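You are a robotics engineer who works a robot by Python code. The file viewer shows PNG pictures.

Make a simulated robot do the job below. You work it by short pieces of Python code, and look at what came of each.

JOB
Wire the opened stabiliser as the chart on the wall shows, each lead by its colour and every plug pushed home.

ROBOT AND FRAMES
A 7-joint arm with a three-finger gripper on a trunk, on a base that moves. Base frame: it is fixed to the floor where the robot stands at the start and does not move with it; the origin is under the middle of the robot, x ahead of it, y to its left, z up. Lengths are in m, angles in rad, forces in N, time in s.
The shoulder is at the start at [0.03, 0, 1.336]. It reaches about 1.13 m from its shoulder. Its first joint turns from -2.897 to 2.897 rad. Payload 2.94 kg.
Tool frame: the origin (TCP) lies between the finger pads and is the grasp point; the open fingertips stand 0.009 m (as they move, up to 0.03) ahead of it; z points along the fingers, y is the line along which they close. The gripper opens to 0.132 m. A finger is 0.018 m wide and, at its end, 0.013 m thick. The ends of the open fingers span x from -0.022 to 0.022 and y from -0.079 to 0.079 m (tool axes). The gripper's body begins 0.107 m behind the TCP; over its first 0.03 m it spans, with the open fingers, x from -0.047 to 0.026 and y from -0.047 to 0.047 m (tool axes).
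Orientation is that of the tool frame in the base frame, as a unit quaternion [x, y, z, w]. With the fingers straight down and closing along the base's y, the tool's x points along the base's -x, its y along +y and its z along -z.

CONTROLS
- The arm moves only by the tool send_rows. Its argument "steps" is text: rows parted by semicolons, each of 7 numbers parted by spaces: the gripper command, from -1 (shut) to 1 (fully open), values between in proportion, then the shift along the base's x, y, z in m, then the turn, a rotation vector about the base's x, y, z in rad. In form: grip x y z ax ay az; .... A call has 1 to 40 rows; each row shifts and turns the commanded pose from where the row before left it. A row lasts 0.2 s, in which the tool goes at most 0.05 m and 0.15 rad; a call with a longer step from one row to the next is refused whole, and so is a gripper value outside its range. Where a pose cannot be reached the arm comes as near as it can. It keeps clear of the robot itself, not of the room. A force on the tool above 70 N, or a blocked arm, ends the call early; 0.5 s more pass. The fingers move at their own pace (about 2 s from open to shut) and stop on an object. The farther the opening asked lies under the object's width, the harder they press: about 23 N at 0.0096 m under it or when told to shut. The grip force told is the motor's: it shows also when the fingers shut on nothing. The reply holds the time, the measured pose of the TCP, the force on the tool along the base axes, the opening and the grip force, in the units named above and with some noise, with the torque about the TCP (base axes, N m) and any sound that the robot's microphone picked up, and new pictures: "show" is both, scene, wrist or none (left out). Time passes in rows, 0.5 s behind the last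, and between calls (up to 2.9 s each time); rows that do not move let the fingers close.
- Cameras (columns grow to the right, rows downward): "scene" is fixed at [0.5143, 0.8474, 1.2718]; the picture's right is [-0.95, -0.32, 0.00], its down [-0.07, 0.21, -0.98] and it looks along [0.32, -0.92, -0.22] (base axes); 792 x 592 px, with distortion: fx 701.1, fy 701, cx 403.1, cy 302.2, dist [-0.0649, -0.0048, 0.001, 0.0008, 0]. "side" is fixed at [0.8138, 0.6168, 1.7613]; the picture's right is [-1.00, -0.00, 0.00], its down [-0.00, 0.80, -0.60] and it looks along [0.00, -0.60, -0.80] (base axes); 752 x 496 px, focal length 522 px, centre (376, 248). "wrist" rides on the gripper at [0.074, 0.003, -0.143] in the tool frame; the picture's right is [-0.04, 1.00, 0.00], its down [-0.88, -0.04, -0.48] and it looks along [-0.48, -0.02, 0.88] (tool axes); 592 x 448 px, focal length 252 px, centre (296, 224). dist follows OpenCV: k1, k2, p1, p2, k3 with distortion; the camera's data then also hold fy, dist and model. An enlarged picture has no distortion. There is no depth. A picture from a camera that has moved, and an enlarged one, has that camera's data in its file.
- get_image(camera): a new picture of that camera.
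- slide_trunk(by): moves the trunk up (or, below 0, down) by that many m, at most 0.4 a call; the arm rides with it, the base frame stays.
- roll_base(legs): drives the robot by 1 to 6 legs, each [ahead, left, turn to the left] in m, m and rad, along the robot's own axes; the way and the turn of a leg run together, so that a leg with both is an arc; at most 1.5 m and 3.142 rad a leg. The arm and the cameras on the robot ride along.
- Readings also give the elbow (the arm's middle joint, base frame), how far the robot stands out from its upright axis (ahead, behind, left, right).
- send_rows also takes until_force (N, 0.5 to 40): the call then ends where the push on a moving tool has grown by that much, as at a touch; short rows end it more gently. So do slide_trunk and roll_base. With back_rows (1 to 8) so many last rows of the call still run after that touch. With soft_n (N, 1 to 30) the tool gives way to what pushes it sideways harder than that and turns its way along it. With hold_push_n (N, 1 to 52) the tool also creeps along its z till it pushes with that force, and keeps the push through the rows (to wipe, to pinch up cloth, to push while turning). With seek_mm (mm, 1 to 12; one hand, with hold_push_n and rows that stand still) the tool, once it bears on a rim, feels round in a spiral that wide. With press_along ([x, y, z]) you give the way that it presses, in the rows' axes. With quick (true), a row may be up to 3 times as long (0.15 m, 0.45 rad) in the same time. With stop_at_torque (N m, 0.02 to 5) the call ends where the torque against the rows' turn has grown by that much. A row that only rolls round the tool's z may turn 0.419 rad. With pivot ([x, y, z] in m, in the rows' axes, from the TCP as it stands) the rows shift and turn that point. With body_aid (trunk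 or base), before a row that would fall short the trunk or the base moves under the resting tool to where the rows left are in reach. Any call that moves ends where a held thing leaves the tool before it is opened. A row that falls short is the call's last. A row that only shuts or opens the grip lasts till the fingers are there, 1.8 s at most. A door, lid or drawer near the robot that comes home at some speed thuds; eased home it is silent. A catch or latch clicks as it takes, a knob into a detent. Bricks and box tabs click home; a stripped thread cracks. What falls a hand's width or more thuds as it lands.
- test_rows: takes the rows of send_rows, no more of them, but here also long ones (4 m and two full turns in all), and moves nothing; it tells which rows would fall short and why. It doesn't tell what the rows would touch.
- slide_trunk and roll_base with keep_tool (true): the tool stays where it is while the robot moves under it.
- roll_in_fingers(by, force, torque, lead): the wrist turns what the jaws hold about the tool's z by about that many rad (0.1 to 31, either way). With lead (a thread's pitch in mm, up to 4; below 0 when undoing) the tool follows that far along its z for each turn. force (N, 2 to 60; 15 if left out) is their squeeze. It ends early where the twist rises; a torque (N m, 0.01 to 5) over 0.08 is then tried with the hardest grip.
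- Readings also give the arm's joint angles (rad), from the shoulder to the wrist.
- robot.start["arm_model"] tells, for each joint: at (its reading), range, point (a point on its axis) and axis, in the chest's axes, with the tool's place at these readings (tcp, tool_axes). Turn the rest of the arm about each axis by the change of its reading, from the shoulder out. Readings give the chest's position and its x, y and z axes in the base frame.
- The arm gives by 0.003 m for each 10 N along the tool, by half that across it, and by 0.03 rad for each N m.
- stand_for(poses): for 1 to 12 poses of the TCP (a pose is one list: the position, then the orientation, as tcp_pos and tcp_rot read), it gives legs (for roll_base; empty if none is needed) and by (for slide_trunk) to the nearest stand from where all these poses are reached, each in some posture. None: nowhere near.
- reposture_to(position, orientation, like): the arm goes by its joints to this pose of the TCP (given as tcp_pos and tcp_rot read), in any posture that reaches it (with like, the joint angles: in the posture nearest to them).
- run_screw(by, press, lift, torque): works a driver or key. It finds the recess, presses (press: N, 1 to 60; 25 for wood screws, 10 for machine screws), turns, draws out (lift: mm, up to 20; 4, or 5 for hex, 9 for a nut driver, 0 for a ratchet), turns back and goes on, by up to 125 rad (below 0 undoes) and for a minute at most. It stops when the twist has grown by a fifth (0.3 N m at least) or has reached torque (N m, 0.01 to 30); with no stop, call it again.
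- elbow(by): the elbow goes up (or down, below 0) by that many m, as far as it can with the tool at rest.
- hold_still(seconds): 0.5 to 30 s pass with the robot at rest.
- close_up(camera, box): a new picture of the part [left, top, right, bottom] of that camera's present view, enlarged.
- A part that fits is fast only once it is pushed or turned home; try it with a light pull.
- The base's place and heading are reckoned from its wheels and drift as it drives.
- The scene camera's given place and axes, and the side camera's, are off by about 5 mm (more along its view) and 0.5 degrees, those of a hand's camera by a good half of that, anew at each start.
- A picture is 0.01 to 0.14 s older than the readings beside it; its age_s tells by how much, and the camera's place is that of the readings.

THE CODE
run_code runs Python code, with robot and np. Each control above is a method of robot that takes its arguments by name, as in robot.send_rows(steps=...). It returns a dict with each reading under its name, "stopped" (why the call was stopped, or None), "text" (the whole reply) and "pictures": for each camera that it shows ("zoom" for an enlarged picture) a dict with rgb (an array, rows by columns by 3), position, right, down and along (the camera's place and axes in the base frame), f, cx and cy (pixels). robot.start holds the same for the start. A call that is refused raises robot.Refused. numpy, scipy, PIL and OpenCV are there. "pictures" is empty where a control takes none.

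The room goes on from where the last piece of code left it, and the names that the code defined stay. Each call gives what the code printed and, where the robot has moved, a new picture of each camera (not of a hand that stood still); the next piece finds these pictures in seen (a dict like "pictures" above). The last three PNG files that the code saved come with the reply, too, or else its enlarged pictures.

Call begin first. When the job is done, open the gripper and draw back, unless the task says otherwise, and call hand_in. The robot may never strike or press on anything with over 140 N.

Request:
begin()

```text
The code runs in /workdir/runs/start0.
time_s: 0.0
tcp_pos: [0.4279, -0.2574, 1.2079]
tcp_rot: [-0.001, 1.0, 0.0, -0.001]
ft_force: [-0.1, 0.4, -0.7]
ft_torque: [-0.01, 0.0, 0.01]
grip_width: 0.132
finger_force: 0.0
joint angles: [0.578, 0.065, 0.387, 1.911, 0.002, 0.778, -0.579]
elbow: [0.1535, -0.0825, 1.7397]
trunk travel left (down, up): [-0.4, 0.14]
robot x, y, heading: [-0.0032, 0.0015, -0.0]
stands out: [0.494, 0.27, 0.272, 0.346]
chest position: [0.004, -0.0017, 1.3348]
chest axes: [[1.0, 0.0, -0.0032], [0.0, 1.0, 0.0008], [0.0032, -0.0008, 1.0]]
at 0 s; pictures: scene, wrist, side
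```

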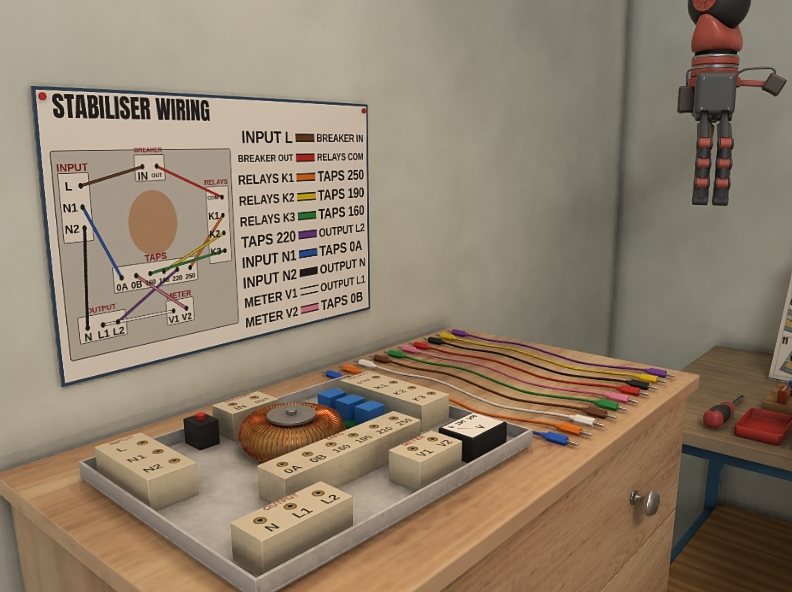

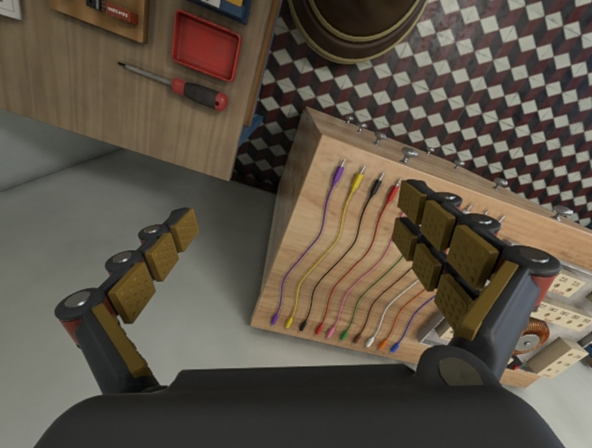

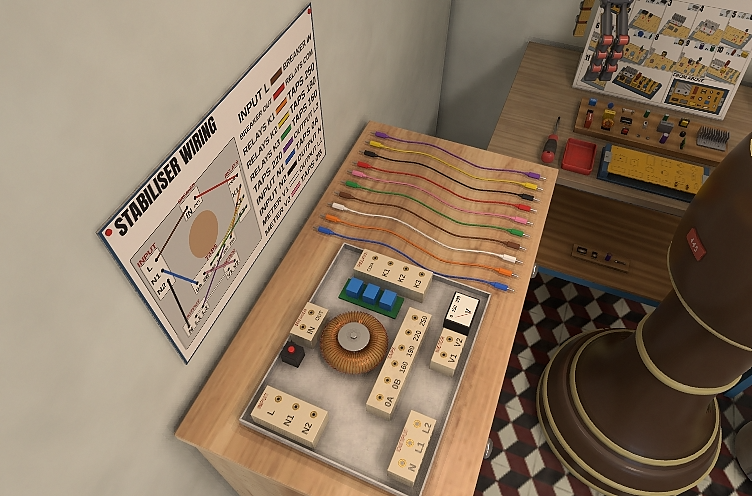

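```python
print(robot.start.keys())
print(robot.start['arm_model'])
print(robot.start['text'])
from PIL import Image
for k,v in robot.start['pictures'].items():
    print(k,{a:b for a,b in v.items() if a!='rgb'})
r=robot.close_up(camera='scene',box=[20,80,380,390]); Image.fromarray(r['pictures']['zoom']['rgb']).save('a.png')
print(r['text'])
print({a:b for a,b in r['pictures']['zoom'].items() if a!='rgb'}, r['pictures']['zoom']['rgb'].shape)
r=robot.close_up(camera='side',box=[230,230,510,496]); Image.fromarray(r['pictures']['zoom']['rgb']).save('b.png')
r=robot.close_up(camera='side',box=[300,110,570,310]); Image.fromarray(r['pictures']['zoom']['rgb']).save('c.png')
```

```text
dict_keys(['stopped', 'text', 'time_s', 'tcp_pos', 'tcp_rot', 'ft_force', 'ft_torque', 'grip_width', 'finger_force', 'joint angles', 'elbow', 'trunk travel left (down, up)', 'robot x, y, heading', 'stands out', 'chest position', 'chest axes', 'pictures', 'arm_model'])
{'at': [0.57858, 0.06388, 0.38676, 1.91079, 0.00157, 0.77807, -0.5798], 'range': [[-2.86234, 2.86234], [-1.46608, 2.05949], [-0.45379, 1.65806], [0.03491, 2.56563], [-2.86234, 2.86234], [-2.00713, 2.00713], [-3.00197, 3.00197]], 'point': [[0.0262, 0.0009, -0.1768], [0.0257, 0.0011, 0.0012], [0.0369, -0.0065, 0.2243], [0.1492, -0.0801, 0.4079], [0.2519, -0.1471, 0.3436], [0.4179, -0.2552, 0.1447], [0.4182, -0.2553, 0.0747]], 'axis': [[0.0032, -0.0008, -1.0], [0.5468, 0.8373, 0.0011], [0.5468, 0.8373, 0.0011], [0.5468, 0.8373, 0.0011], [0.5912, -0.3851, -0.7087], [0.5477, 0.8366, 0.0023], [0.0055, -0.0009, -1.0]], 'slides': [False, False, False, False, False, False, False], 'tcp': [0.4193, -0.2555, -0.1233], 'tool_axes': [[-1.0, -0.0001, -0.0055], [-0.0001, 1.0, -0.0009], [0.0055, -0.0009, -1.0]]}
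time_s: 0.0
tcp_pos: [0.4279, -0.2574, 1.2079]
tcp_rot: [-0.001, 1.0, 0.0, -0.001]
ft_force: [-0.1, 0.4, -0.7]
ft_torque: [-0.01, 0.0, 0.01]
grip_width: 0.132
finger_force: 0.0
joint angles: [0.578, 0.065, 0.387, 1.911, 0.002, 0.778, -0.579]
elbow: [0.1535, -0.0825, 1.7397]
trunk travel left (down, up): [-0.4, 0.14]
robot x, y, heading: [-0.0032, 0.0015, -0.0]
stands out: [0.494, 0.27, 0.272, 0.346]
chest position: [0.004, -0.0017, 1.3348]
chest axes: [[1.0, 0.0, -0.0032], [0.0, 1.0, 0.0008], [0.0032, -0.0008, 1.0]]
scene {'position': array([0.5143, 0.8474, 1.2718]), 'right': array([-0.9461, -0.3239,  0.    ]), 'down': array([-0.0704,  0.2057, -0.9761]), 'along': array([ 0.3162, -0.9234, -0.2175]), 'f': 701.1, 'cx': 403.1, 'cy': 302.2, 'fy': 701.0, 'dist': array([-0.0649, -0.0048,  0.001 ,  0.0008,  0.    ]), 'model': 'radial', 'age_s': 0.088}
wrist {'position': array([ 0.3527, -0.254 ,  1.3513]), 'right': array([ 4.400e-02,  9.991e-01, -7.000e-04]), 'down': array([ 0.8792, -0.0383,  0.475 ]), 'along': array([ 0.4746, -0.0215, -0.88  ]), 'f': 251.9, 'cx': 296.0, 'cy': 224.0, 'age_s': 0.084}
side {'position': array([0.8138, 0.6168, 1.7613]), 'right': array([-1.    , -0.0034,  0.    ]), 'down': array([-0.0027,  0.7967, -0.6044]), 'along': array([ 0.0021, -0.6043, -0.7967]), 'f': 522.3, 'cx': 376.0, 'cy': 248.0, 'age_s': 0.098}
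1.84 times; it has an f, cx and cy of its own
{'position': array([0.5143, 0.8474, 1.2718]), 'right': array([-0.9461, -0.3239,  0.    ]), 'down': array([-0.0704,  0.2057, -0.9761]), 'along': array([ 0.3162, -0.9234, -0.2175]), 'f': 1291.4, 'cx': 781.2, 'cy': 422.5, 'age_s': 0.088} (588, 792, 3)
at 0 s; pictures: a.png, b.png, c.png
```

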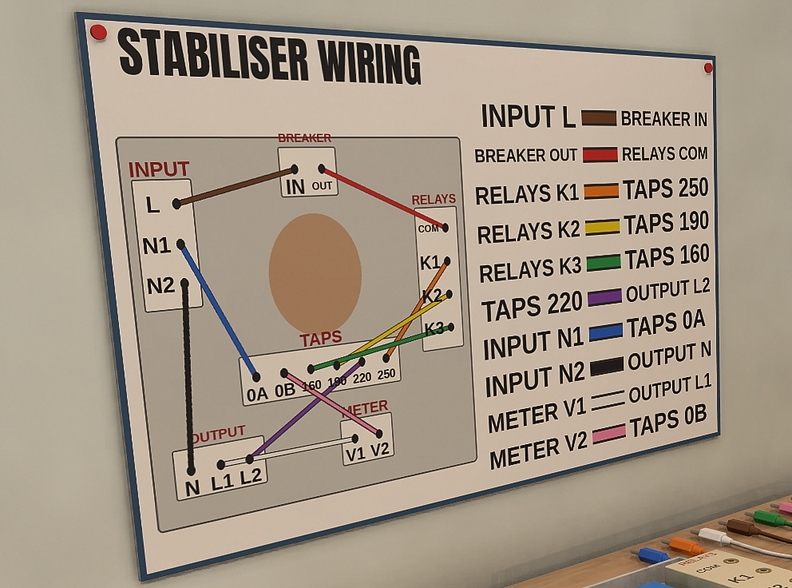

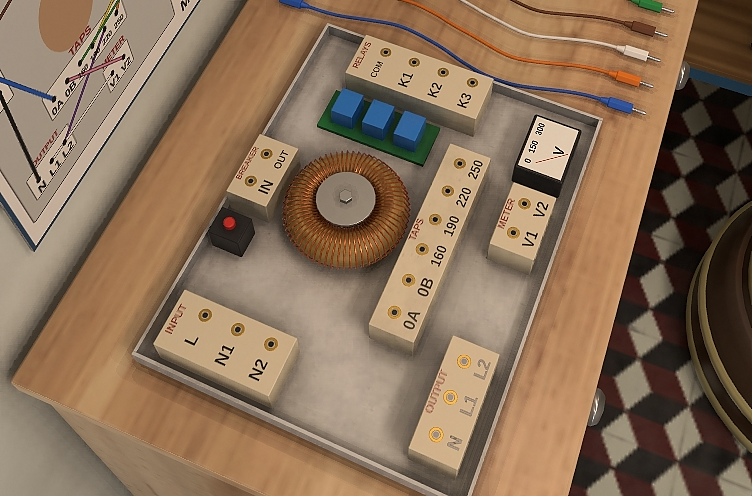

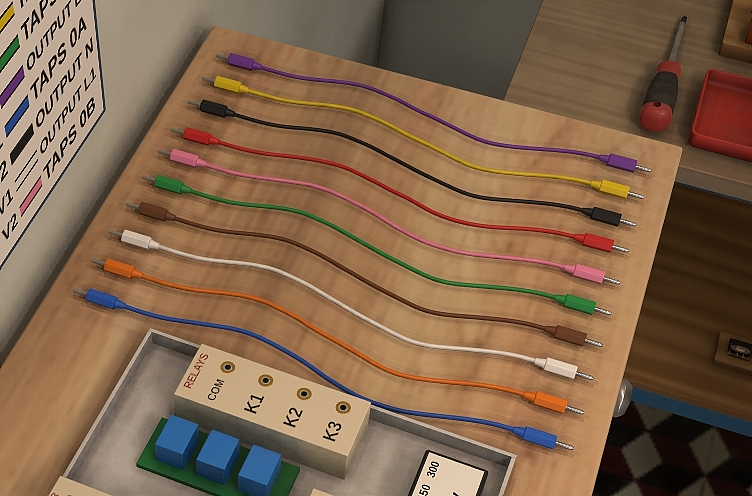

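```python
import cv2
from scipy.spatial.transform import Rotation as Rot
np.set_printoptions(precision=4,suppress=True,linewidth=150)
def save(p,name): Image.fromarray(p['rgb'] if isinstance(p,dict) else p).save(name)
def zoom(cam,box,name=None):
    r=robot.close_up(camera=cam,box=[int(b) for b in box]); p=r['pictures']['zoom']
    if name: save(p,name)
    return p
def ray(p,u,v):
    fy=p.get('fy',p['f'])
    if 'dist' in p:
        K=np.array([[p['f'],0,p['cx']],[0,fy,p['cy']],[0,0,1]])
        x,y=cv2.undistortPoints(np.array([[[u,v]]],float),K,np.array(p['dist']))[0,0]
    else: x,y=(u-p['cx'])/p['f'],(v-p['cy'])/fy
    d=x*p['right']+y*p['down']+p['along']
    return np.array(p['position']),d/np.linalg.norm(d)
def proj(p,X):
    d=np.asarray(X,float)-p['position']
    z=d@p['along']; x=d@p['right']/z; y=d@p['down']/z
    if 'dist' in p:
        k1,k2,p1,p2,k3=p['dist']; r2=x*x+y*y; s=1+k1*r2+k2*r2*r2
        x,y=x*s+2*p1*x*y+p2*(r2+2*x*x), y*s+p1*(r2+2*y*y)+2*p2*x*y
    return np.stack([p['cx']+p['f']*x,p['cy']+p.get('fy',p['f'])*y],-1)
def tri(obs):
    A=np.zeros((3,3));b=np.zeros(3);rs=[ray(*o) for o in obs]
    for o,d in rs:
        M=np.eye(3)-np.outer(d,d);A+=M;b+=M@o
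    X=np.linalg.solve(A,b)
    return X,[round(float(np.linalg.norm(np.cross(X-o,d))),4) for o,d in rs]
def onz(p,u,v,z):
    o,d=ray(p,u,v); return o+d*(z-o[2])/d[2]
zs1=zoom('scene',[70,350,550,592],'a.png')
zs2=zoom('scene',[520,350,700,460],'b.png')
zs3=zoom('side',[465,225,545,300],'c.png')
zd1=zoom('side',[230,230,510,496])
zd2=zoom('side',[300,110,570,310])
```

```text
at 0 s; pictures: a.png, b.png, c.png
```

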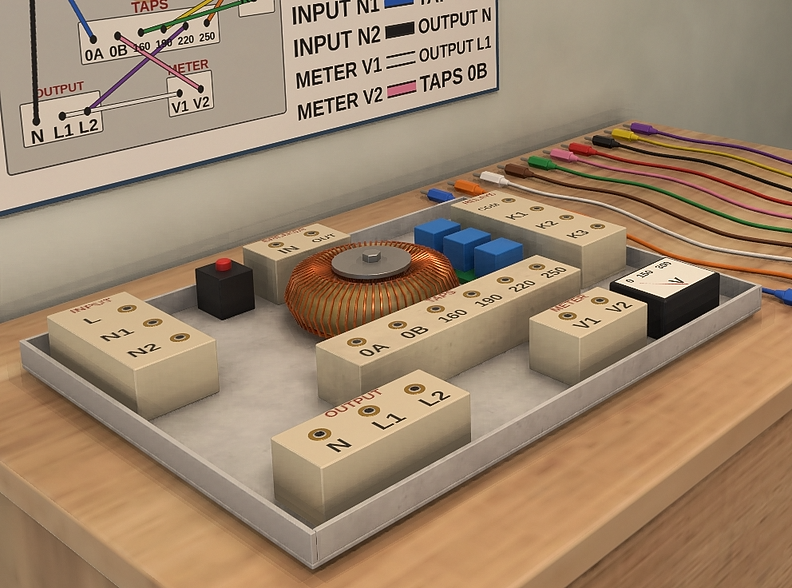

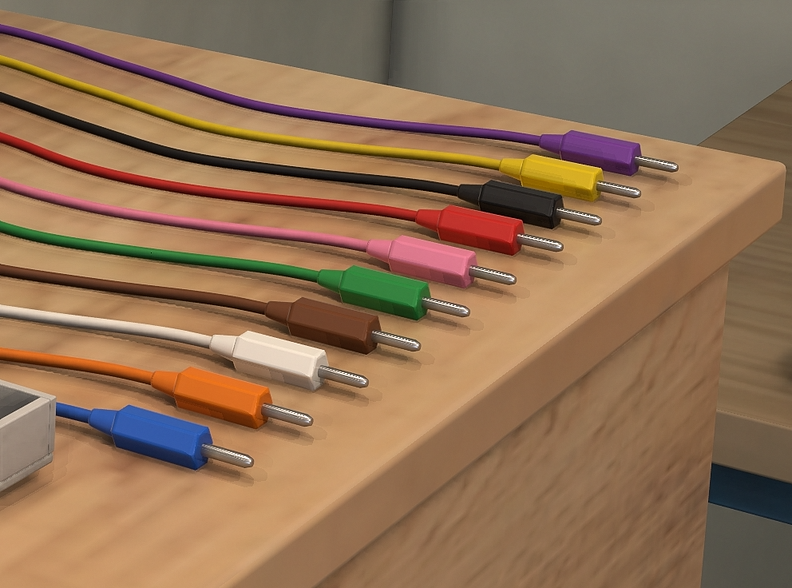

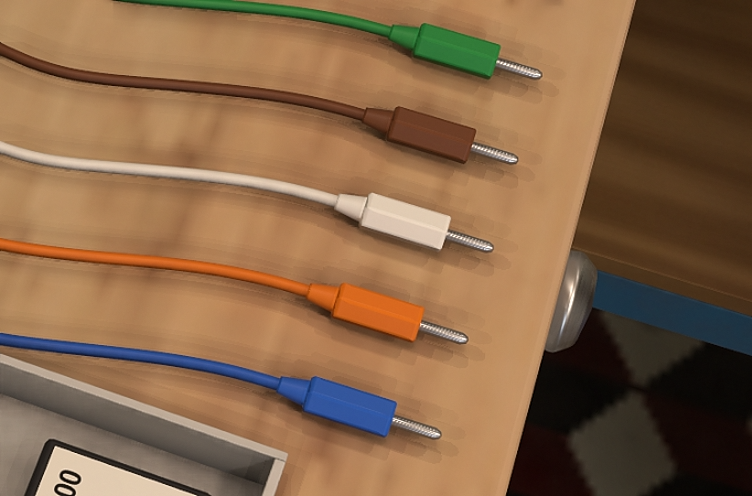

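```python
S_sc={'L':(127,308),'N1':(152,322),'N2':(179,337),'N':(319,434),'L1':(369,410),'L2':(415,388),'0A':(357,342),'0B':(397,324),'160':(435,309),'190':(471,294),'220':(505,280),'250':(537,266),'V1':(567,316),'V2':(599,300),'IN':(275,245),'OUT':(311,233),'COM':(508,201),'K1':(537,208),'K2':(566,217),'K3':(596,226)}
S_sd={'L':(205,315),'N1':(237,329),'N2':(271,344),'N':(436,434),'L1':(450,397),'L2':(464,361),'0A':(394,312),'0B':(408,280),'160':(422,249),'190':(435,219),'220':(447,190),'250':(459,163),'V1':(513,233),'V2':(524,203),'IN':(250,181),'OUT':(266,154),'COM':(385,52),'K1':(414,62),'K2':(443,72),'K3':(472,82)}
S0={}
for k in S_sc:
    X,e=tri([(zs1,*S_sc[k]),(zd1,*S_sd[k])]); S0[k]=X; print(k,X,e)
for n,a,b in [('blue tip',(253,462),(441,434)),('blue front',(205,450),(392,420)),('blue rear',(117,424),(308,394)),('blue boot',(90,416),(280,385)),('orange tip',(313,421),(468,339)),('white tip',(368,382),(494,247)),('brown tip',(421,346),(518,159)),('green tip',(470,313),(542,75))]:
    print(n,*tri([(zs2,*a),(zs3,*b)]))
print('tray corner',tri([(zs2,55,398),(zs3,287,453)]))
print('table corner',tri([(zs2,786,165),(zd2,681,148)]))
print('toroid top',tri([(zs1,371,255),(zd1,346,195)]))
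print('red button',tri([(zs1,222,262),(zd1,230,222)]))
```

```text
L [0.9664 0.3208 0.9856] [0.0031, 0.0031]
N1 [0.9391 0.3324 0.9855] [0.0031, 0.0031]
N2 [0.9106 0.3448 0.9859] [0.0032, 0.0032]
N [0.7795 0.4132 0.9861] [0.0028, 0.0028]
L1 [0.7677 0.3854 0.9863] [0.0024, 0.0024]
L2 [0.7556 0.3573 0.9864] [0.0024, 0.0024]
0A [0.8113 0.3171 0.9855] [0.0026, 0.0026]
0B [0.7996 0.2898 0.9864] [0.0026, 0.0026]
160 [0.7876 0.2617 0.9859] [0.0029, 0.0029]
190 [0.7758 0.2335 0.9859] [0.0029, 0.0029]
220 [0.7642 0.2048 0.9854] [0.0027, 0.0027]
250 [0.7522 0.1775 0.9862] [0.0023, 0.0023]
V1 [0.7085 0.2463 0.9862] [0.0024, 0.0024]
V2 [0.6968 0.2177 0.9864] [0.0025, 0.0025]
IN [0.9409 0.1967 0.9849] [0.0033, 0.0033]
OUT [0.9285 0.1691 0.9856] [0.0031, 0.0031]
COM [0.8205 0.0525 0.9846] [0.0031, 0.0031]
K1 [0.7919 0.0653 0.9861] [0.0027, 0.0027]
K2 [0.7642 0.0772 0.986 ] [0.003, 0.003]
K3 [0.7368 0.0891 0.9862] [0.0032, 0.0032]
blue tip [0.5626 0.0993 0.9492] [0.0021, 0.0021]
blue front [0.5752 0.0943 0.9486] [0.002, 0.002]
blue rear [0.5984 0.0869 0.9498] [0.0026, 0.0026]
blue boot [0.6058 0.084  0.9498] [0.0026, 0.0026]
orange tip [0.5499 0.0675 0.9492] [0.002, 0.002]
white tip [0.5375 0.0356 0.9495] [0.0022, 0.0022]
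brown tip [0.5249 0.0035 0.9493] [0.002, 0.002]
green tip [ 0.5124 -0.0282  0.9491] [0.0022, 0.0022]
tray corner (array([0.611 , 0.1174, 0.9674]), [0.0023, 0.0023])
table corner (array([ 0.4146, -0.2226,  0.9429]), [0.0015, 0.0015])
toroid top (array([0.8541, 0.2162, 0.9958]), [0.0036, 0.0036])
red button (array([0.9549, 0.2381, 0.9861]), [0.004, 0.004])
at 0 s; pictures: none, as the robot has not moved
```

```python
st={'last':robot.start,'grip':1.0}
def upd(r):
    st['last']=r; return r
def pose(r=None):
    r=r or st['last']; return np.array(r['tcp_pos'],float),Rot.from_quat(r['tcp_rot'])
def g_of(w): return float(np.clip(2*w/0.132-1,-1,1))
def rows_to(p1,R1,grip=None,step=0.04,astep=0.12,p0=None,R0=None,nmin=1):
    if p0 is None: p0,R0=pose()
    if grip is None: grip=st['grip']
    dp=np.asarray(p1)-p0; rv=(R1*R0.inv()).as_rotvec()
    n=max(nmin,int(np.ceil(np.linalg.norm(dp)/step)),int(np.ceil(np.linalg.norm(rv)/astep)))
    return [[grip,*(dp/n),*(rv/n)]]*n
def fmt(rows): return '; '.join(' '.join('%.5f'%x for x in r) for r in rows)
def brief(r):
    print('t',r['time_s'],'pos',r['tcp_pos'],'rot',r['tcp_rot'],'F',r['ft_force'],'T',r['ft_torque'],'w',r['grip_width'],'gf',r['finger_force'],'STOP:' if r['stopped'] else '',r['stopped'] or '')
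def send(rows,**kw):
    r=robot.send_rows(steps=fmt(rows),**kw); st['grip']=rows[-1][0]; return upd(r)
Rdown=Rot.from_quat([0,1,0,0])
r=send(rows_to([0.55,0.25,1.22],Rdown,grip=g_of(0.011))+[[g_of(0.011),0,0,0,0,0,0]]*2); print(r['text'])
p,R=pose()
sc=robot.start['pictures']['scene']; sd=robot.start['pictures']['side']
def zoom_at(cam,X,half,name=None):
    c={'scene':sc,'side':sd}[cam]; u,v=proj(c,X); H,W=c['rgb'].shape[:2]
    hv=half*H/W
    u=np.clip(u,half,W-half); v=np.clip(v,hv,H-hv)
    return zoom(cam,[u-half,v-hv,u+half,v+hv],name)
z1=zoom_at('scene',p+[0,0,0.05],140,'a.png')
z1b=zoom_at('scene',p,66,'b.png')
```

```text
time_s: 4.5
tcp_pos: [0.5477, 0.2503, 1.2222]
tcp_rot: [0.002, 1.0, -0.001, 0.002]
ft_force: [0.0, 0.2, 0.0]
mean force: [0.0, 0.35, 0.11]
ft_torque: [0.0, -0.03, 0.04]
grip_width: 0.0115
finger_force: 0.1
joint angles: [-0.45, 0.253, 0.34, 1.639, -0.002, 0.902, 0.457]
elbow: [0.2254, 0.0943, 1.714]
joints allow a turn about the tool's z of: [2.443, -3.316]
trunk travel left (down, up): [-0.4, 0.14]
robot x, y, heading: [-0.0032, 0.0015, -0.0]
stands out: [0.611, 0.27, 0.31, 0.27]
chest position: [0.0058, 0.0029, 1.3344]
chest axes: [[1.0, 0.0, -0.0043], [0.0, 1.0, -0.0027], [0.0043, 0.0027, 1.0]]
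at 4 s; pictures: scene, wrist, side, a.png, b.png
```

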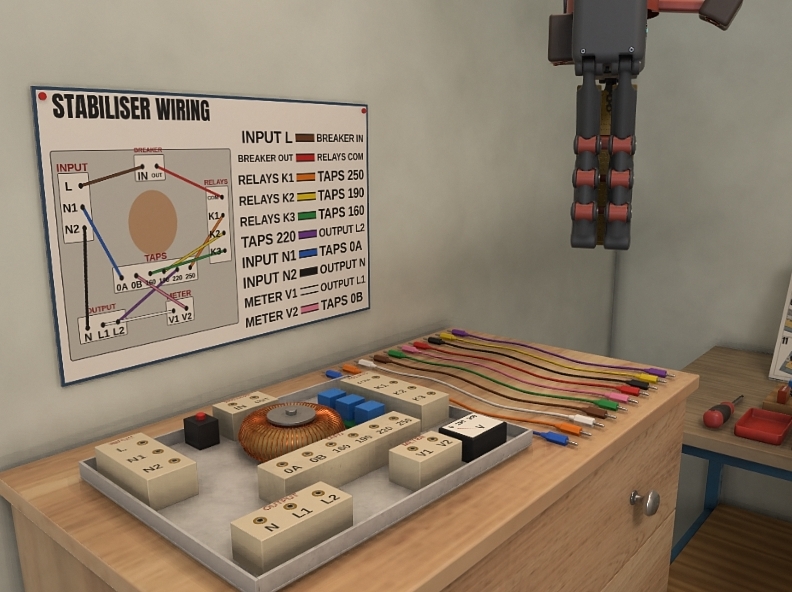

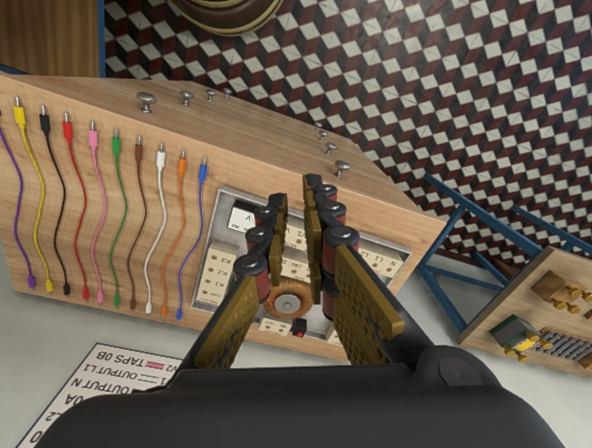

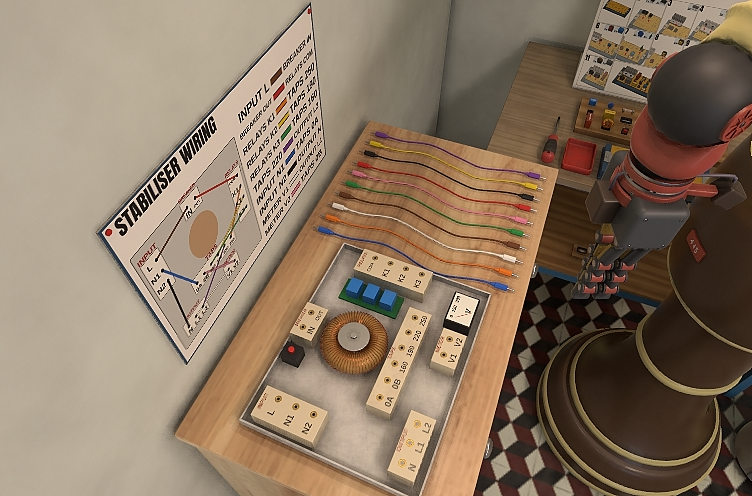

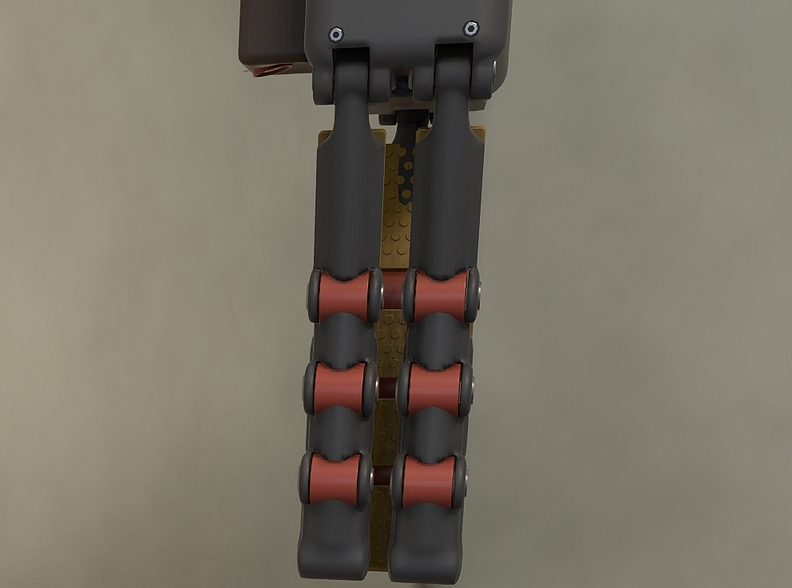

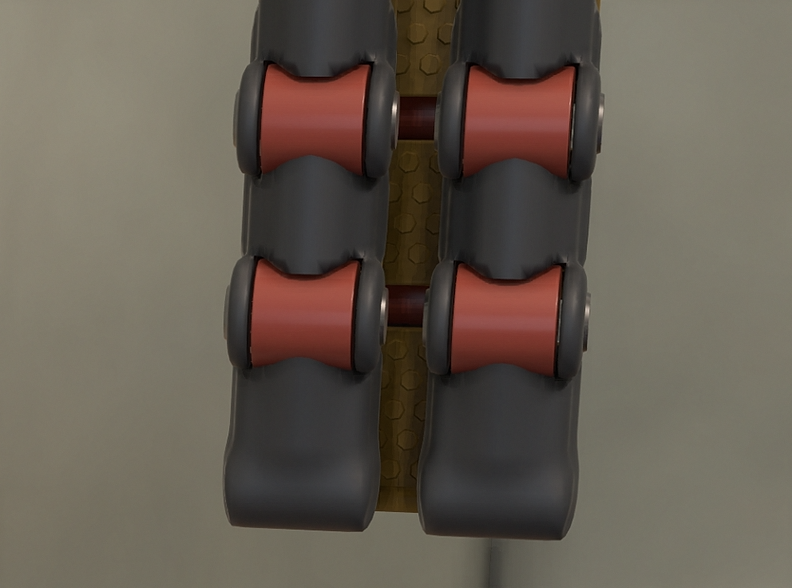

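```python
def draw_tool(pic,p,R,name,pts=None):
    im=pic['rgb'].copy()
    def P(v): 
        u=proj(pic,p+R.apply(v)); return (int(round(u[0])),int(round(u[1])))
    for z in np.arange(-0.05,0.041,0.01):
        cv2.line(im,P([0,-0.03,z]),P([0,0.03,z]),(0,255,0) if abs(z)>1e-6 else (255,0,0),1)
    for y in np.arange(-0.03,0.031,0.01):
        cv2.line(im,P([0,y,-0.05]),P([0,y,0.04]),(0,255,0) if abs(y)>1e-6 else (255,0,0),1)
    save(im,name)
R1=Rot.from_euler('z',93,degrees=True)*Rdown
r=send(rows_to([0.55,0.25,1.26],R1)); brief(r)
p,R=pose()
za=zoom_at('scene',p,80); draw_tool(za,p,R,'a.png')
r=send([[g_of(0.03),0,0,0,0,0,0]]*3); brief(r)
zb=zoom_at('scene',p,80); draw_tool(zb,*pose(),'b.png')
r=send([[-1,0,0,0,0,0,0]]*3); brief(r)
zc=zoom_at('scene',p,80); save(zc,'c.png')
```

```text
t 8.1 pos [0.5503, 0.2506, 1.2592] rot [0.727, -0.687, 0.002, 0.001] F [1.0, -0.5, -0.2] T [-0.02, 0.01, 0.0] w 0.0115 gf 0.1  
t 9.5 pos [0.5518, 0.2507, 1.2608] rot [0.727, -0.687, 0.001, 0.002] F [0.2, 0.0, 0.6] T [0.0, 0.0, 0.0] w 0.0306 gf 0.2  
t 10.9 pos [0.551, 0.2507, 1.2586] rot [0.727, -0.687, 0.001, 0.002] F [1.5, 0.5, 0.5] T [-0.04, -0.01, 0.03] w 0.0 gf 17.3
at 11 s; pictures: scene, wrist, side, a.png, b.png, c.png
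```

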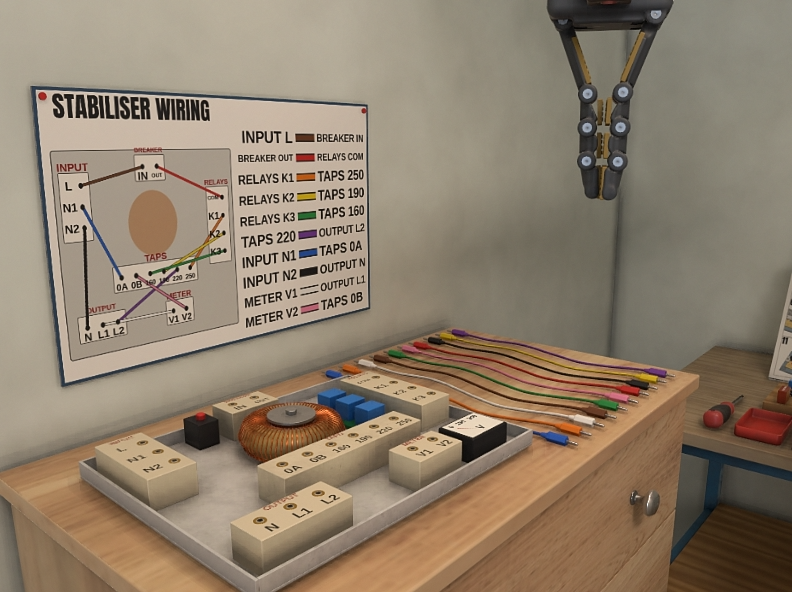

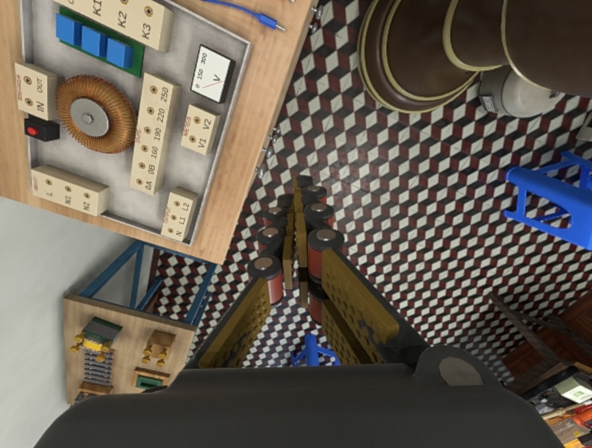

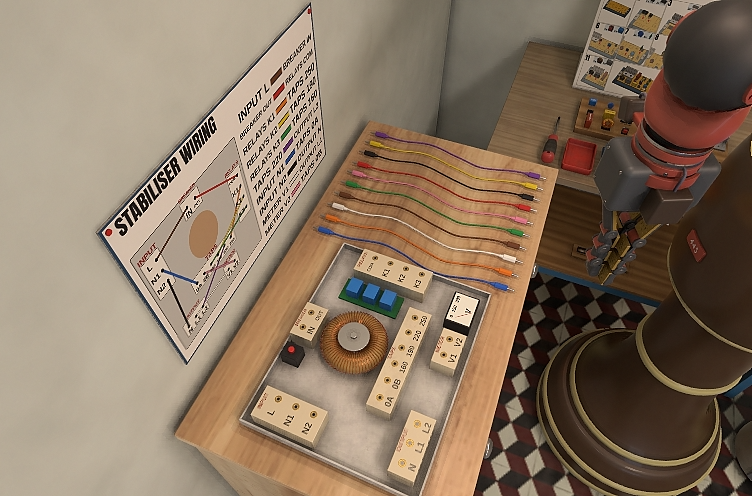

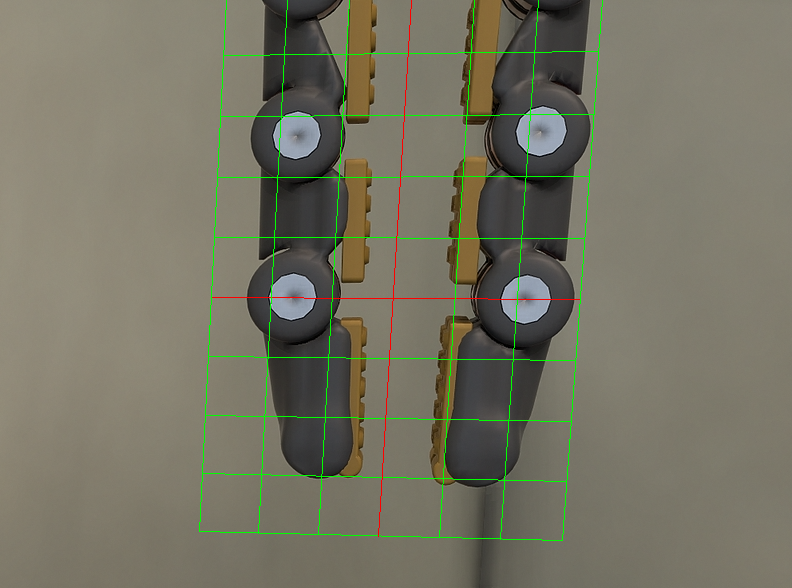

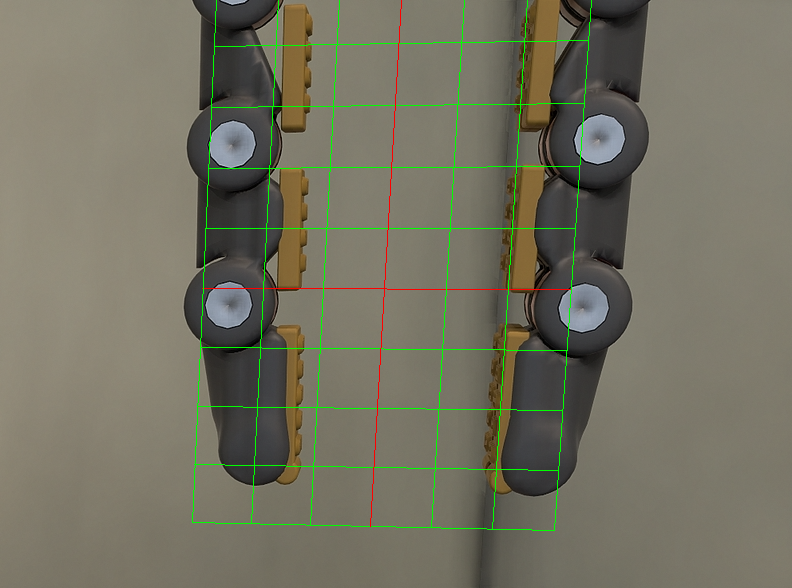

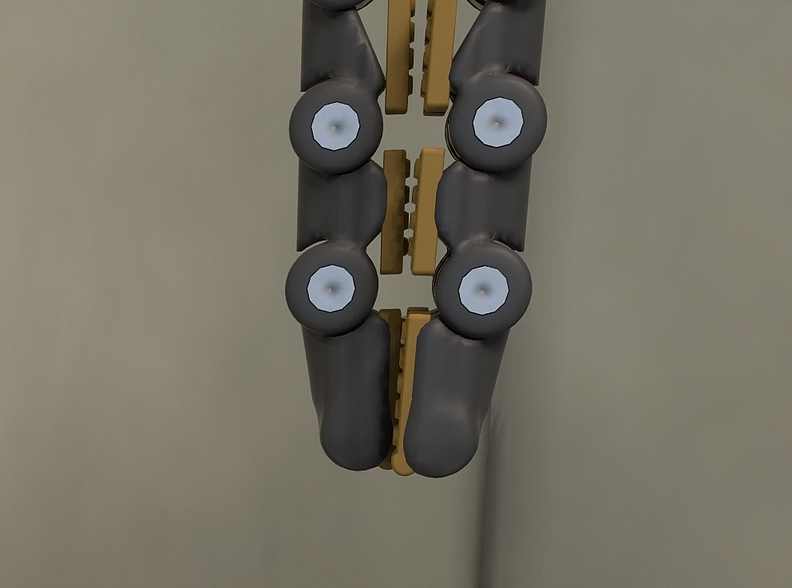

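```python
import time
w=seen['wrist']
for n,uv in [('stool leg',(507,175)),('stool leg2',(508,213)),('white',(485,105)),('base rim',(430,108)),('stool2',(315,350))]:
    print(n,onz(w,*uv,0.0))
d=S0['0A']-S0['250']; th=np.arctan2(d[1],d[0])-np.pi/2; print(np.degrees(th))
U=np.array([np.cos(th),np.sin(th),0]);V=np.array([-np.sin(th),np.cos(th),0]);Z=np.array([0,0,1.])
def T(X): return np.array([X@U,X@V,X[2]])
for n,uv in [('front right',(557,169)),('back right',(370,120)),('back left',(176,435)),('front',(473,495))]:
    print(n,T(onz(sd,*uv,0.943)))
print('knob',*tri([(sc,652,503),(sd,535,271)]), T(tri([(sc,652,503),(sd,535,271)])[0]))
for k in S0: print(k,T(S0[k]))
r=robot.get_image(camera='wrist'); print(r['text'],r.keys())
```

```text
stool leg [-0.6627  0.5941  0.    ]
stool leg2 [-0.7672  0.8335  0.    ]
white [-0.4039  0.2351 -0.    ]
base rim [-0.1302  0.2525  0.    ]
stool2 [0.3597 2.155  0.    ]
-22.937111945127853
front right [ 0.4697 -0.0461  0.943 ]
back right [ 0.9188 -0.0368  0.943 ]
back left [0.8948 0.7697 0.943 ]
front [0.4476 0.6719 0.943 ]
knob [ 0.4724 -0.0305  0.8249] [0.0025, 0.0025] [0.447  0.156  0.8249]
L [0.7649 0.6721 0.9856]
N1 [0.7353 0.6721 0.9855]
N2 [0.7042 0.6724 0.9859]
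N [0.5569 0.6843 0.9861]
L1 [0.5568 0.6541 0.9863]
L2 [0.5566 0.6236 0.9864]
0A [0.6236 0.6082 0.9855]
0B [0.6235 0.5785 0.9864]
160 [0.6234 0.548  0.9859]
190 [0.6235 0.5174 0.9859]
220 [0.624  0.4864 0.9854]
250 [0.6236 0.4566 0.9862]
V1 [0.5565 0.5029 0.9862]
V2 [0.5569 0.472  0.9864]
IN [0.7898 0.5478 0.9849]
OUT [0.7892 0.5176 0.9856]
COM [0.7352 0.3681 0.9846]
K1 [0.7038 0.3688 0.9861]
K2 [0.6736 0.3689 0.986 ]
K3 [0.6439 0.3692 0.9862]
taken dict_keys(['stopped', 'text', 'taken', 'pictures'])
at 11 s; pictures: none, as the robot has not moved
```

```python
r=upd(robot.roll_base(legs=[[0.185,0.378,0],[0,0,float(th)]])); print(r['text'])
```

```text
time_s: 14.8
tcp_pos: [0.7877, 0.4017, 1.2595]
tcp_rot: [-0.577, 0.817, -0.001, -0.003]
ft_force: [0.9, -0.5, -1.0]
ft_torque: [-0.01, 0.0, -0.01]
grip_width: 0.0
finger_force: 18.2
joint angles: [-0.45, 0.232, 0.314, 1.606, -0.003, 0.988, -1.175]
elbow: [0.4135, 0.3837, 1.7215]
trunk travel left (down, up): [-0.4, 0.14]
robot x, y, heading: [0.1806, 0.3785, -0.399]
stands out: [0.613, 0.293, 0.312, 0.27]
chest position: [0.1892, 0.3848, 1.3352]
chest axes: [[0.9217, -0.3879, -0.0041], [0.3879, 0.9217, -0.0031], [0.0049, 0.0013, 1.0]]
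at 15 s; pictures: scene, wrist, side
```

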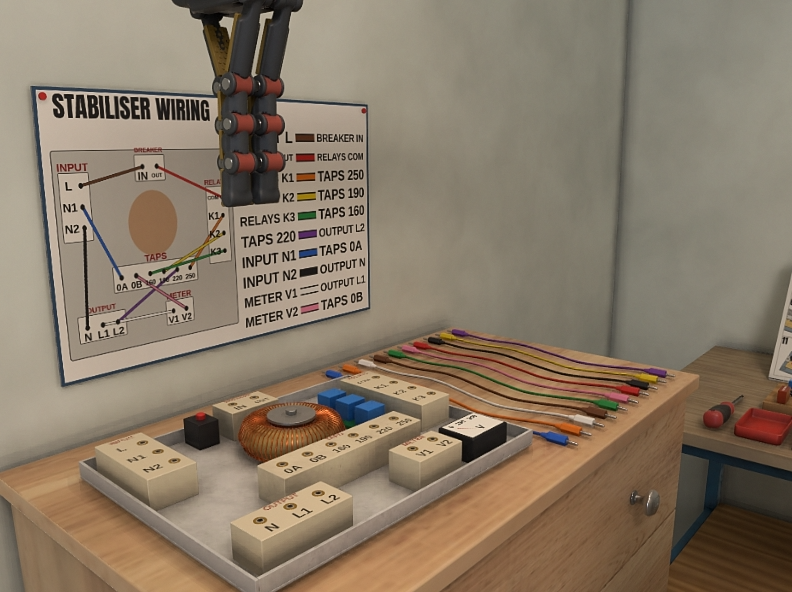

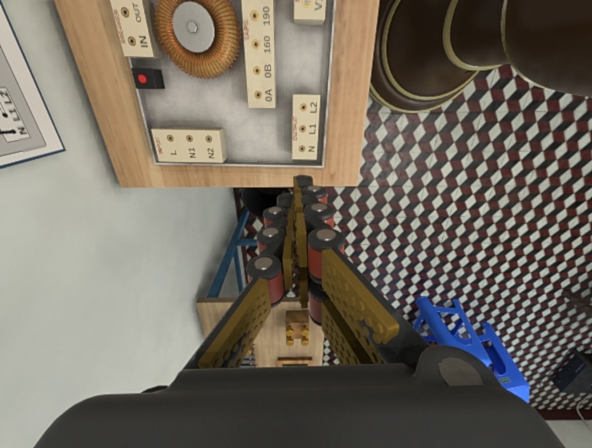

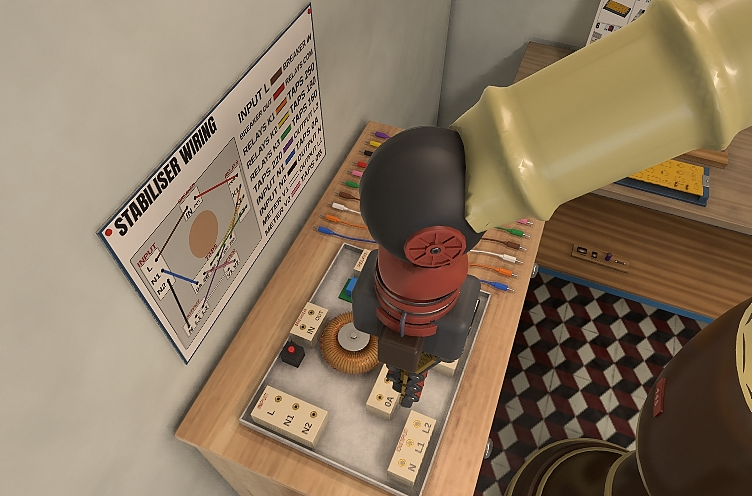

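```python
RT=Rot.from_euler('z',th)
def B(x): return RT.apply(np.asarray(x,float))
def T(X): return RT.inv().apply(np.asarray(X,float))
def Rt(yaw=0,tilt=0,roll=0): return RT*Rot.from_euler('z',yaw,degrees=True)*Rot.from_euler('y',-tilt,degrees=True)*Rot.from_euler('x',roll,degrees=True)*Rdown
r=send(rows_to(B([0.62,0.52,1.16]),Rt(0),grip=1.0)+[[1,0,0,0,0,0,0]]*2); brief(r)
print('target',B([0.62,0.52,1.16]),Rt(0).as_quat())
for i in range(6):
    r=upd(robot.hold_still(seconds=0.5)); w=robot.get_image(camera='wrist')['pictures']['wrist']
    print(r['tcp_pos'],r['tcp_rot'],r['joint angles'],w['position'],w['along'],r['chest position'])
print(r['text'])
```

```text
t 18.3 pos [0.7735, 0.2368, 1.1604] rot [0.199, 0.98, 0.0, 0.0] F [0.2, 0.3, 0.2] T [0.01, 0.0, -0.03] w 0.1317 gf 0.1  
target [0.7736 0.2373 1.16  ] [0.1988 0.98   0.     0.    ]
[0.7731, 0.2346, 1.16] [0.199, 0.98, 0.0, 0.0] [-0.159, 0.309, 0.41, 1.623, 0.002, 0.796, 0.159] [0.7059 0.2664 1.3036] [ 0.4291 -0.2033 -0.88  ] [0.1895, 0.3822, 1.3347]
[0.7731, 0.2348, 1.16] [0.198, 0.98, 0.0, 0.0] [-0.159, 0.309, 0.41, 1.623, 0.002, 0.796, 0.159] [0.7059 0.2665 1.3036] [ 0.4293 -0.2032 -0.88  ] [0.1894, 0.3823, 1.3347]
[0.7731, 0.2348, 1.16] [0.198, 0.98, 0.0, 0.0] [-0.159, 0.309, 0.41, 1.623, 0.002, 0.796, 0.159] [0.7059 0.2665 1.3036] [ 0.4293 -0.2033 -0.88  ] [0.1894, 0.3823, 1.3347]
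[0.7731, 0.2348, 1.16] [0.198, 0.98, 0.0, 0.0] [-0.159, 0.309, 0.41, 1.623, 0.002, 0.796, 0.159] [0.7059 0.2665 1.3036] [ 0.4293 -0.2033 -0.88  ] [0.1894, 0.3823, 1.3347]
[0.7731, 0.2348, 1.16] [0.198, 0.98, 0.0, 0.0] [-0.159, 0.309, 0.41, 1.623, 0.002, 0.796, 0.159] [0.7059 0.2665 1.3036] [ 0.4293 -0.2033 -0.88  ] [0.1894, 0.3823, 1.3347]
[0.7731, 0.2348, 1.16] [0.198, 0.98, 0.0, 0.0] [-0.159, 0.309, 0.41, 1.623, 0.002, 0.796, 0.159] [0.7059 0.2665 1.3037] [ 0.4293 -0.2033 -0.88  ] [0.1894, 0.3823, 1.3347]
time_s: 21.3
tcp_pos: [0.7731, 0.2348, 1.16]
tcp_rot: [0.198, 0.98, 0.0, 0.0]
ft_force: [-0.3, -0.8, 0.8]
mean force: [-0.15, 0.24, 0.16]
ft_torque: [-0.04, 0.02, 0.0]
grip_width: 0.1317
finger_force: 0.1
joint angles: [-0.159, 0.309, 0.41, 1.623, 0.002, 0.796, 0.159]
elbow: [0.4512, 0.313, 1.6908]
trunk travel left (down, up): [-0.4, 0.14]
robot x, y, heading: [0.1806, 0.3785, -0.399]
stands out: [0.659, 0.293, 0.277, 0.27]
chest position: [0.1894, 0.3823, 1.3347]
chest axes: [[0.922, -0.3871, -0.0049], [0.3871, 0.922, -0.0016], [0.0051, -0.0004, 1.0]]
at 21 s; pictures: scene, wrist, side
```

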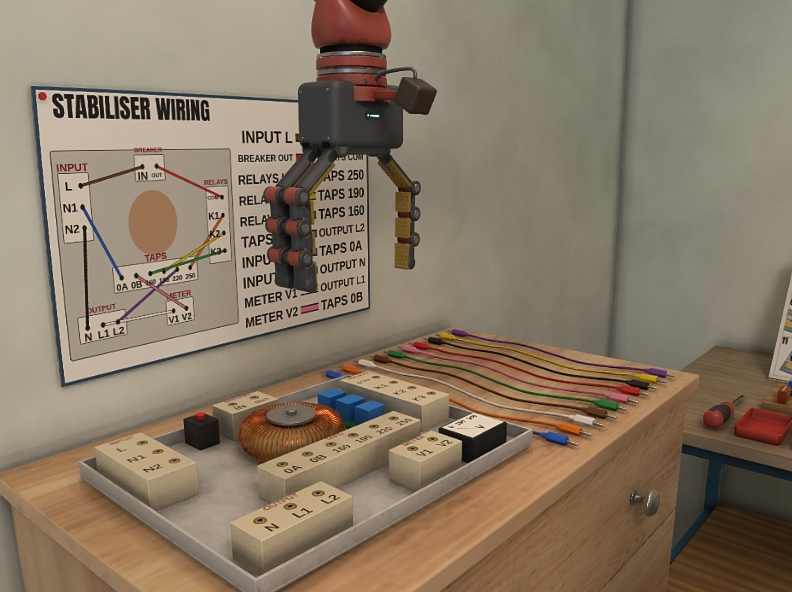

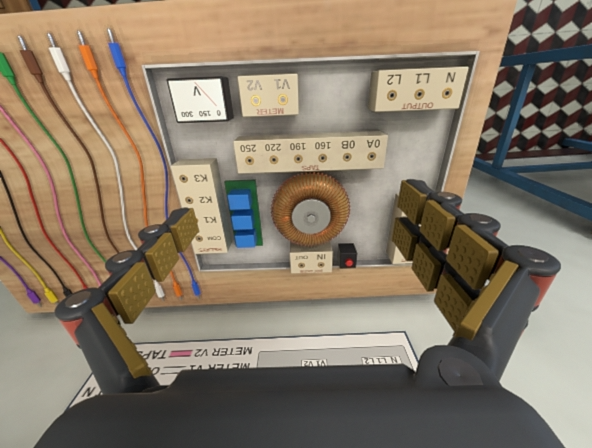

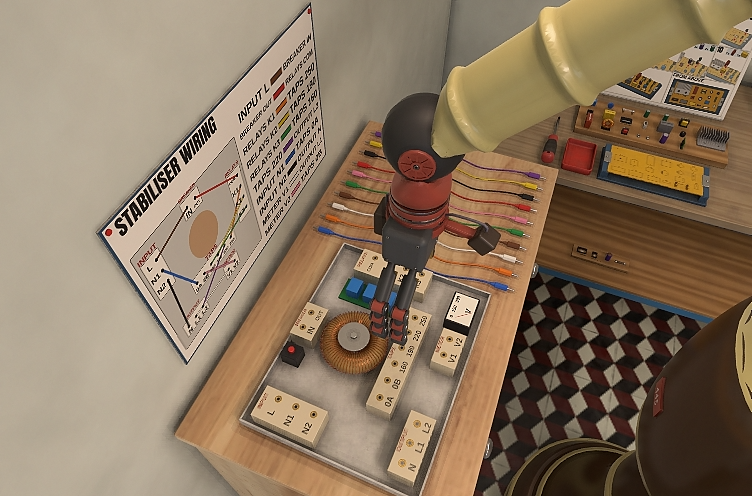

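```python
def wrist_pic(): return robot.get_image(camera='wrist')['pictures']['wrist']
def wzoom(X,half,name=None,w=None):
    w=w or wrist_pic(); u,v=proj(w,X); H,W=448,592; hv=half*H/W
    u=np.clip(u,half,W-half); v=np.clip(v,hv,H-hv)
    return zoom('wrist',[u-half,v-hv,u+half,v+hv],name)
def patch(p,c,half=0.012,res=0.0001,hv=None):
    # top-down patch around table-frame point c ; rows: -u (wall at top), cols: -v (left at left)
    hv=hv or half
    n=int(round(half/res)); m=int(round(hv/res))
    a=(np.arange(-n,n+1))*res; b=(np.arange(-m,m+1))*res
    du,dv=np.meshgrid(-a,-b,indexing='ij')
    X=np.stack([c[0]+du,c[1]+dv,np.full_like(du,c[2])],-1).reshape(-1,3)
    uv=proj(p,B(X)).reshape(2*n+1,2*m+1,2).astype(np.float32)
    return cv2.remap(p['rgb'],uv[...,0],uv[...,1],cv2.INTER_LINEAR)
w=wrist_pic()
z=wzoom(S0['190'],50,'a.png',w)
print({a:b for a,b in z.items() if a!='rgb'})
zz=zoom('wrist',[140,40,480,290])
save(patch(zz,[0.66,0.53,0.986],0.17,0.0005,0.22),'b.png')
ps=[patch(wzoom(S0[k],50,None,w),T(S0[k]),0.015,0.00015) for k in ['250','V1','N','K3','IN','0A']]
save(np.vstack([np.hstack(ps[:3]),np.hstack(ps[3:])]),'c.png')
```

```text
{'position': array([0.7059, 0.2665, 1.3037]), 'right': array([ 0.4276,  0.904 , -0.0002]), 'down': array([ 0.7955, -0.3762,  0.475 ]), 'along': array([ 0.4293, -0.2033, -0.88  ]), 'f': 1491.1, 'cx': 296.0, 'cy': 617.7, 'age_s': 0.109}
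at 21 s; pictures: a.png, b.png, c.png
```

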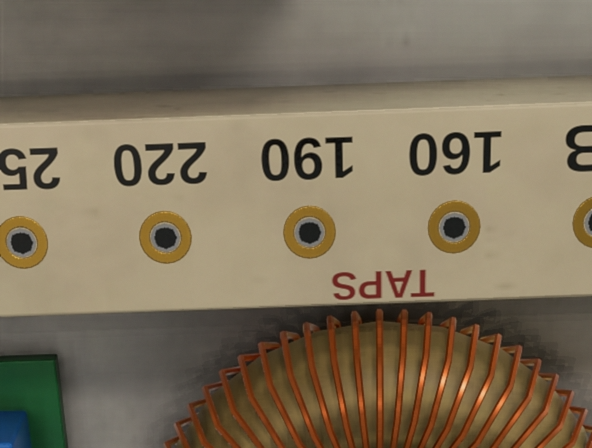

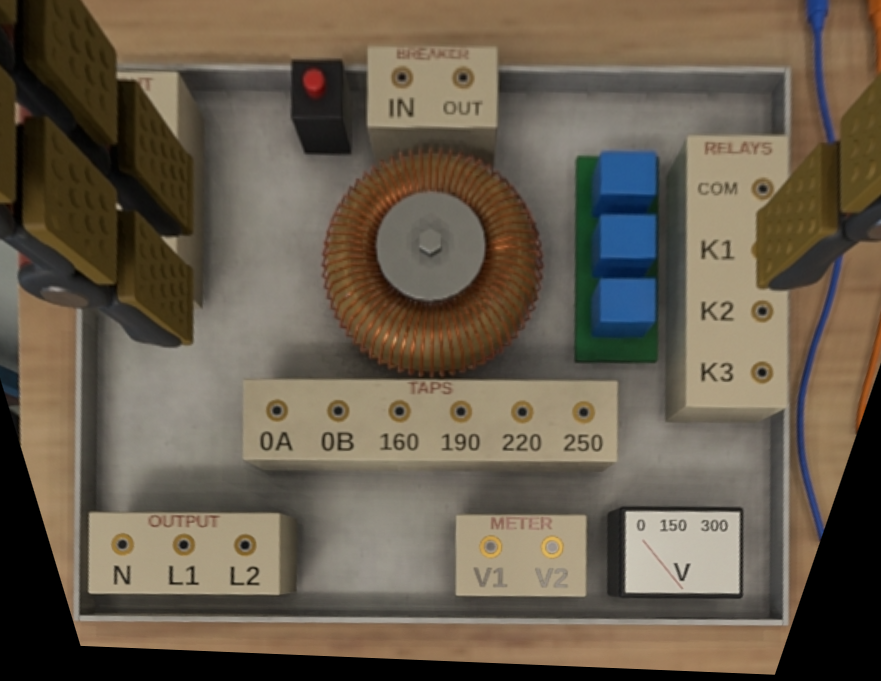

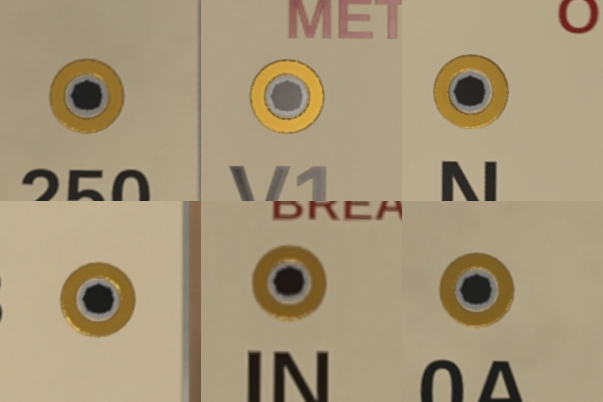

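```python
def find_ring(p,c,half=0.014,res=0.00015):
    im=patch(p,c,half,res); hsv=cv2.cvtColor(cv2.GaussianBlur(im,(3,3),0),cv2.COLOR_RGB2HSV)
    m=((hsv[...,1]>135)&(hsv[...,0]>14)&(hsv[...,0]<28)&(hsv[...,2]>70)).astype(np.uint8)
    cs,_=cv2.findContours(m,cv2.RETR_EXTERNAL,cv2.CHAIN_APPROX_NONE); best=None
    for k in cs:
        if len(k)<40: continue
        (x,y),(a,b),_=cv2.fitEllipse(k); A=cv2.contourArea(k)
        if abs(a*res-0.011)<0.0012 and abs(b*res-0.011)<0.0012 and abs(A/(np.pi*a*b/4)-1)<0.04: best=(x,y)
    if best is None: return None
    n=(im.shape[0]-1)/2
    return np.array([c[0]-(best[1]-n)*res,c[1]-(best[0]-n)*res,c[2]])
def settle(n=3): return send([[st['grip'],0,0,0,0,0,0]]*n)
def go(x,R,grip=None,n=3,**kw):
    rows=rows_to(B(x),R,grip=grip,**{k:kw.pop(k) for k in ['step','astep'] if k in kw})
    return send(rows+[[rows[-1][0],0,0,0,0,0,0]]*n,**kw)
SK={k:T(S0[k])*[1,1,0]+[0.0,0.002,0.986] for k in S0}
views=[]
def collect():
    upd(robot.hold_still(seconds=0.6)); w=wrist_pic(); p,R=pose(); obs={}
    for k in SK:
        u,v=proj(w,B(SK[k]))
        if not(15<u<577 and 15<v<360): continue
        z=wzoom(B(SK[k]),50,None,w); c=find_ring(z,SK[k])
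        if c is not None: obs[k]=proj(w,B(c))
    views.append(dict(w={a:b for a,b in w.items() if a!='rgb'},p=p,R=R,obs=obs,q=st['last']['joint angles'])); print(T(p),len(obs),st['last']['joint angles'])
t0=time.time()
collect()
for x,R in [([0.62,0.50,1.07],Rt(0)),([0.74,0.60,1.07],Rt(0)),([0.70,0.42,1.07],Rt(0)),([0.62,0.62,1.07],Rt(0))]:
    go(x,R); collect()
print(time.time()-t0)
```

```text
[0.6205 0.5175 1.1601] 16 [-0.159, 0.309, 0.41, 1.623, 0.002, 0.796, 0.159]
[0.6201 0.5009 1.0706] 14 [-0.129, 0.41, 0.483, 1.606, 0.002, 0.635, 0.127]
[0.7397 0.6008 1.0706] 13 [-0.246, 0.717, 0.339, 1.215, 0.002, 0.864, 0.246]
[0.6994 0.4189 1.0704] 13 [0.012, 0.565, 0.421, 1.395, -0.002, 0.756, -0.002]
[0.6191 0.6205 1.0689] 20 [-0.326, 0.456, 0.48, 1.524, 0.003, 0.674, 0.323]
58.37217664718628
at 31 s; pictures: scene, wrist, side, 145_zoom.png, 146_zoom.png, 147_zoom.png
```

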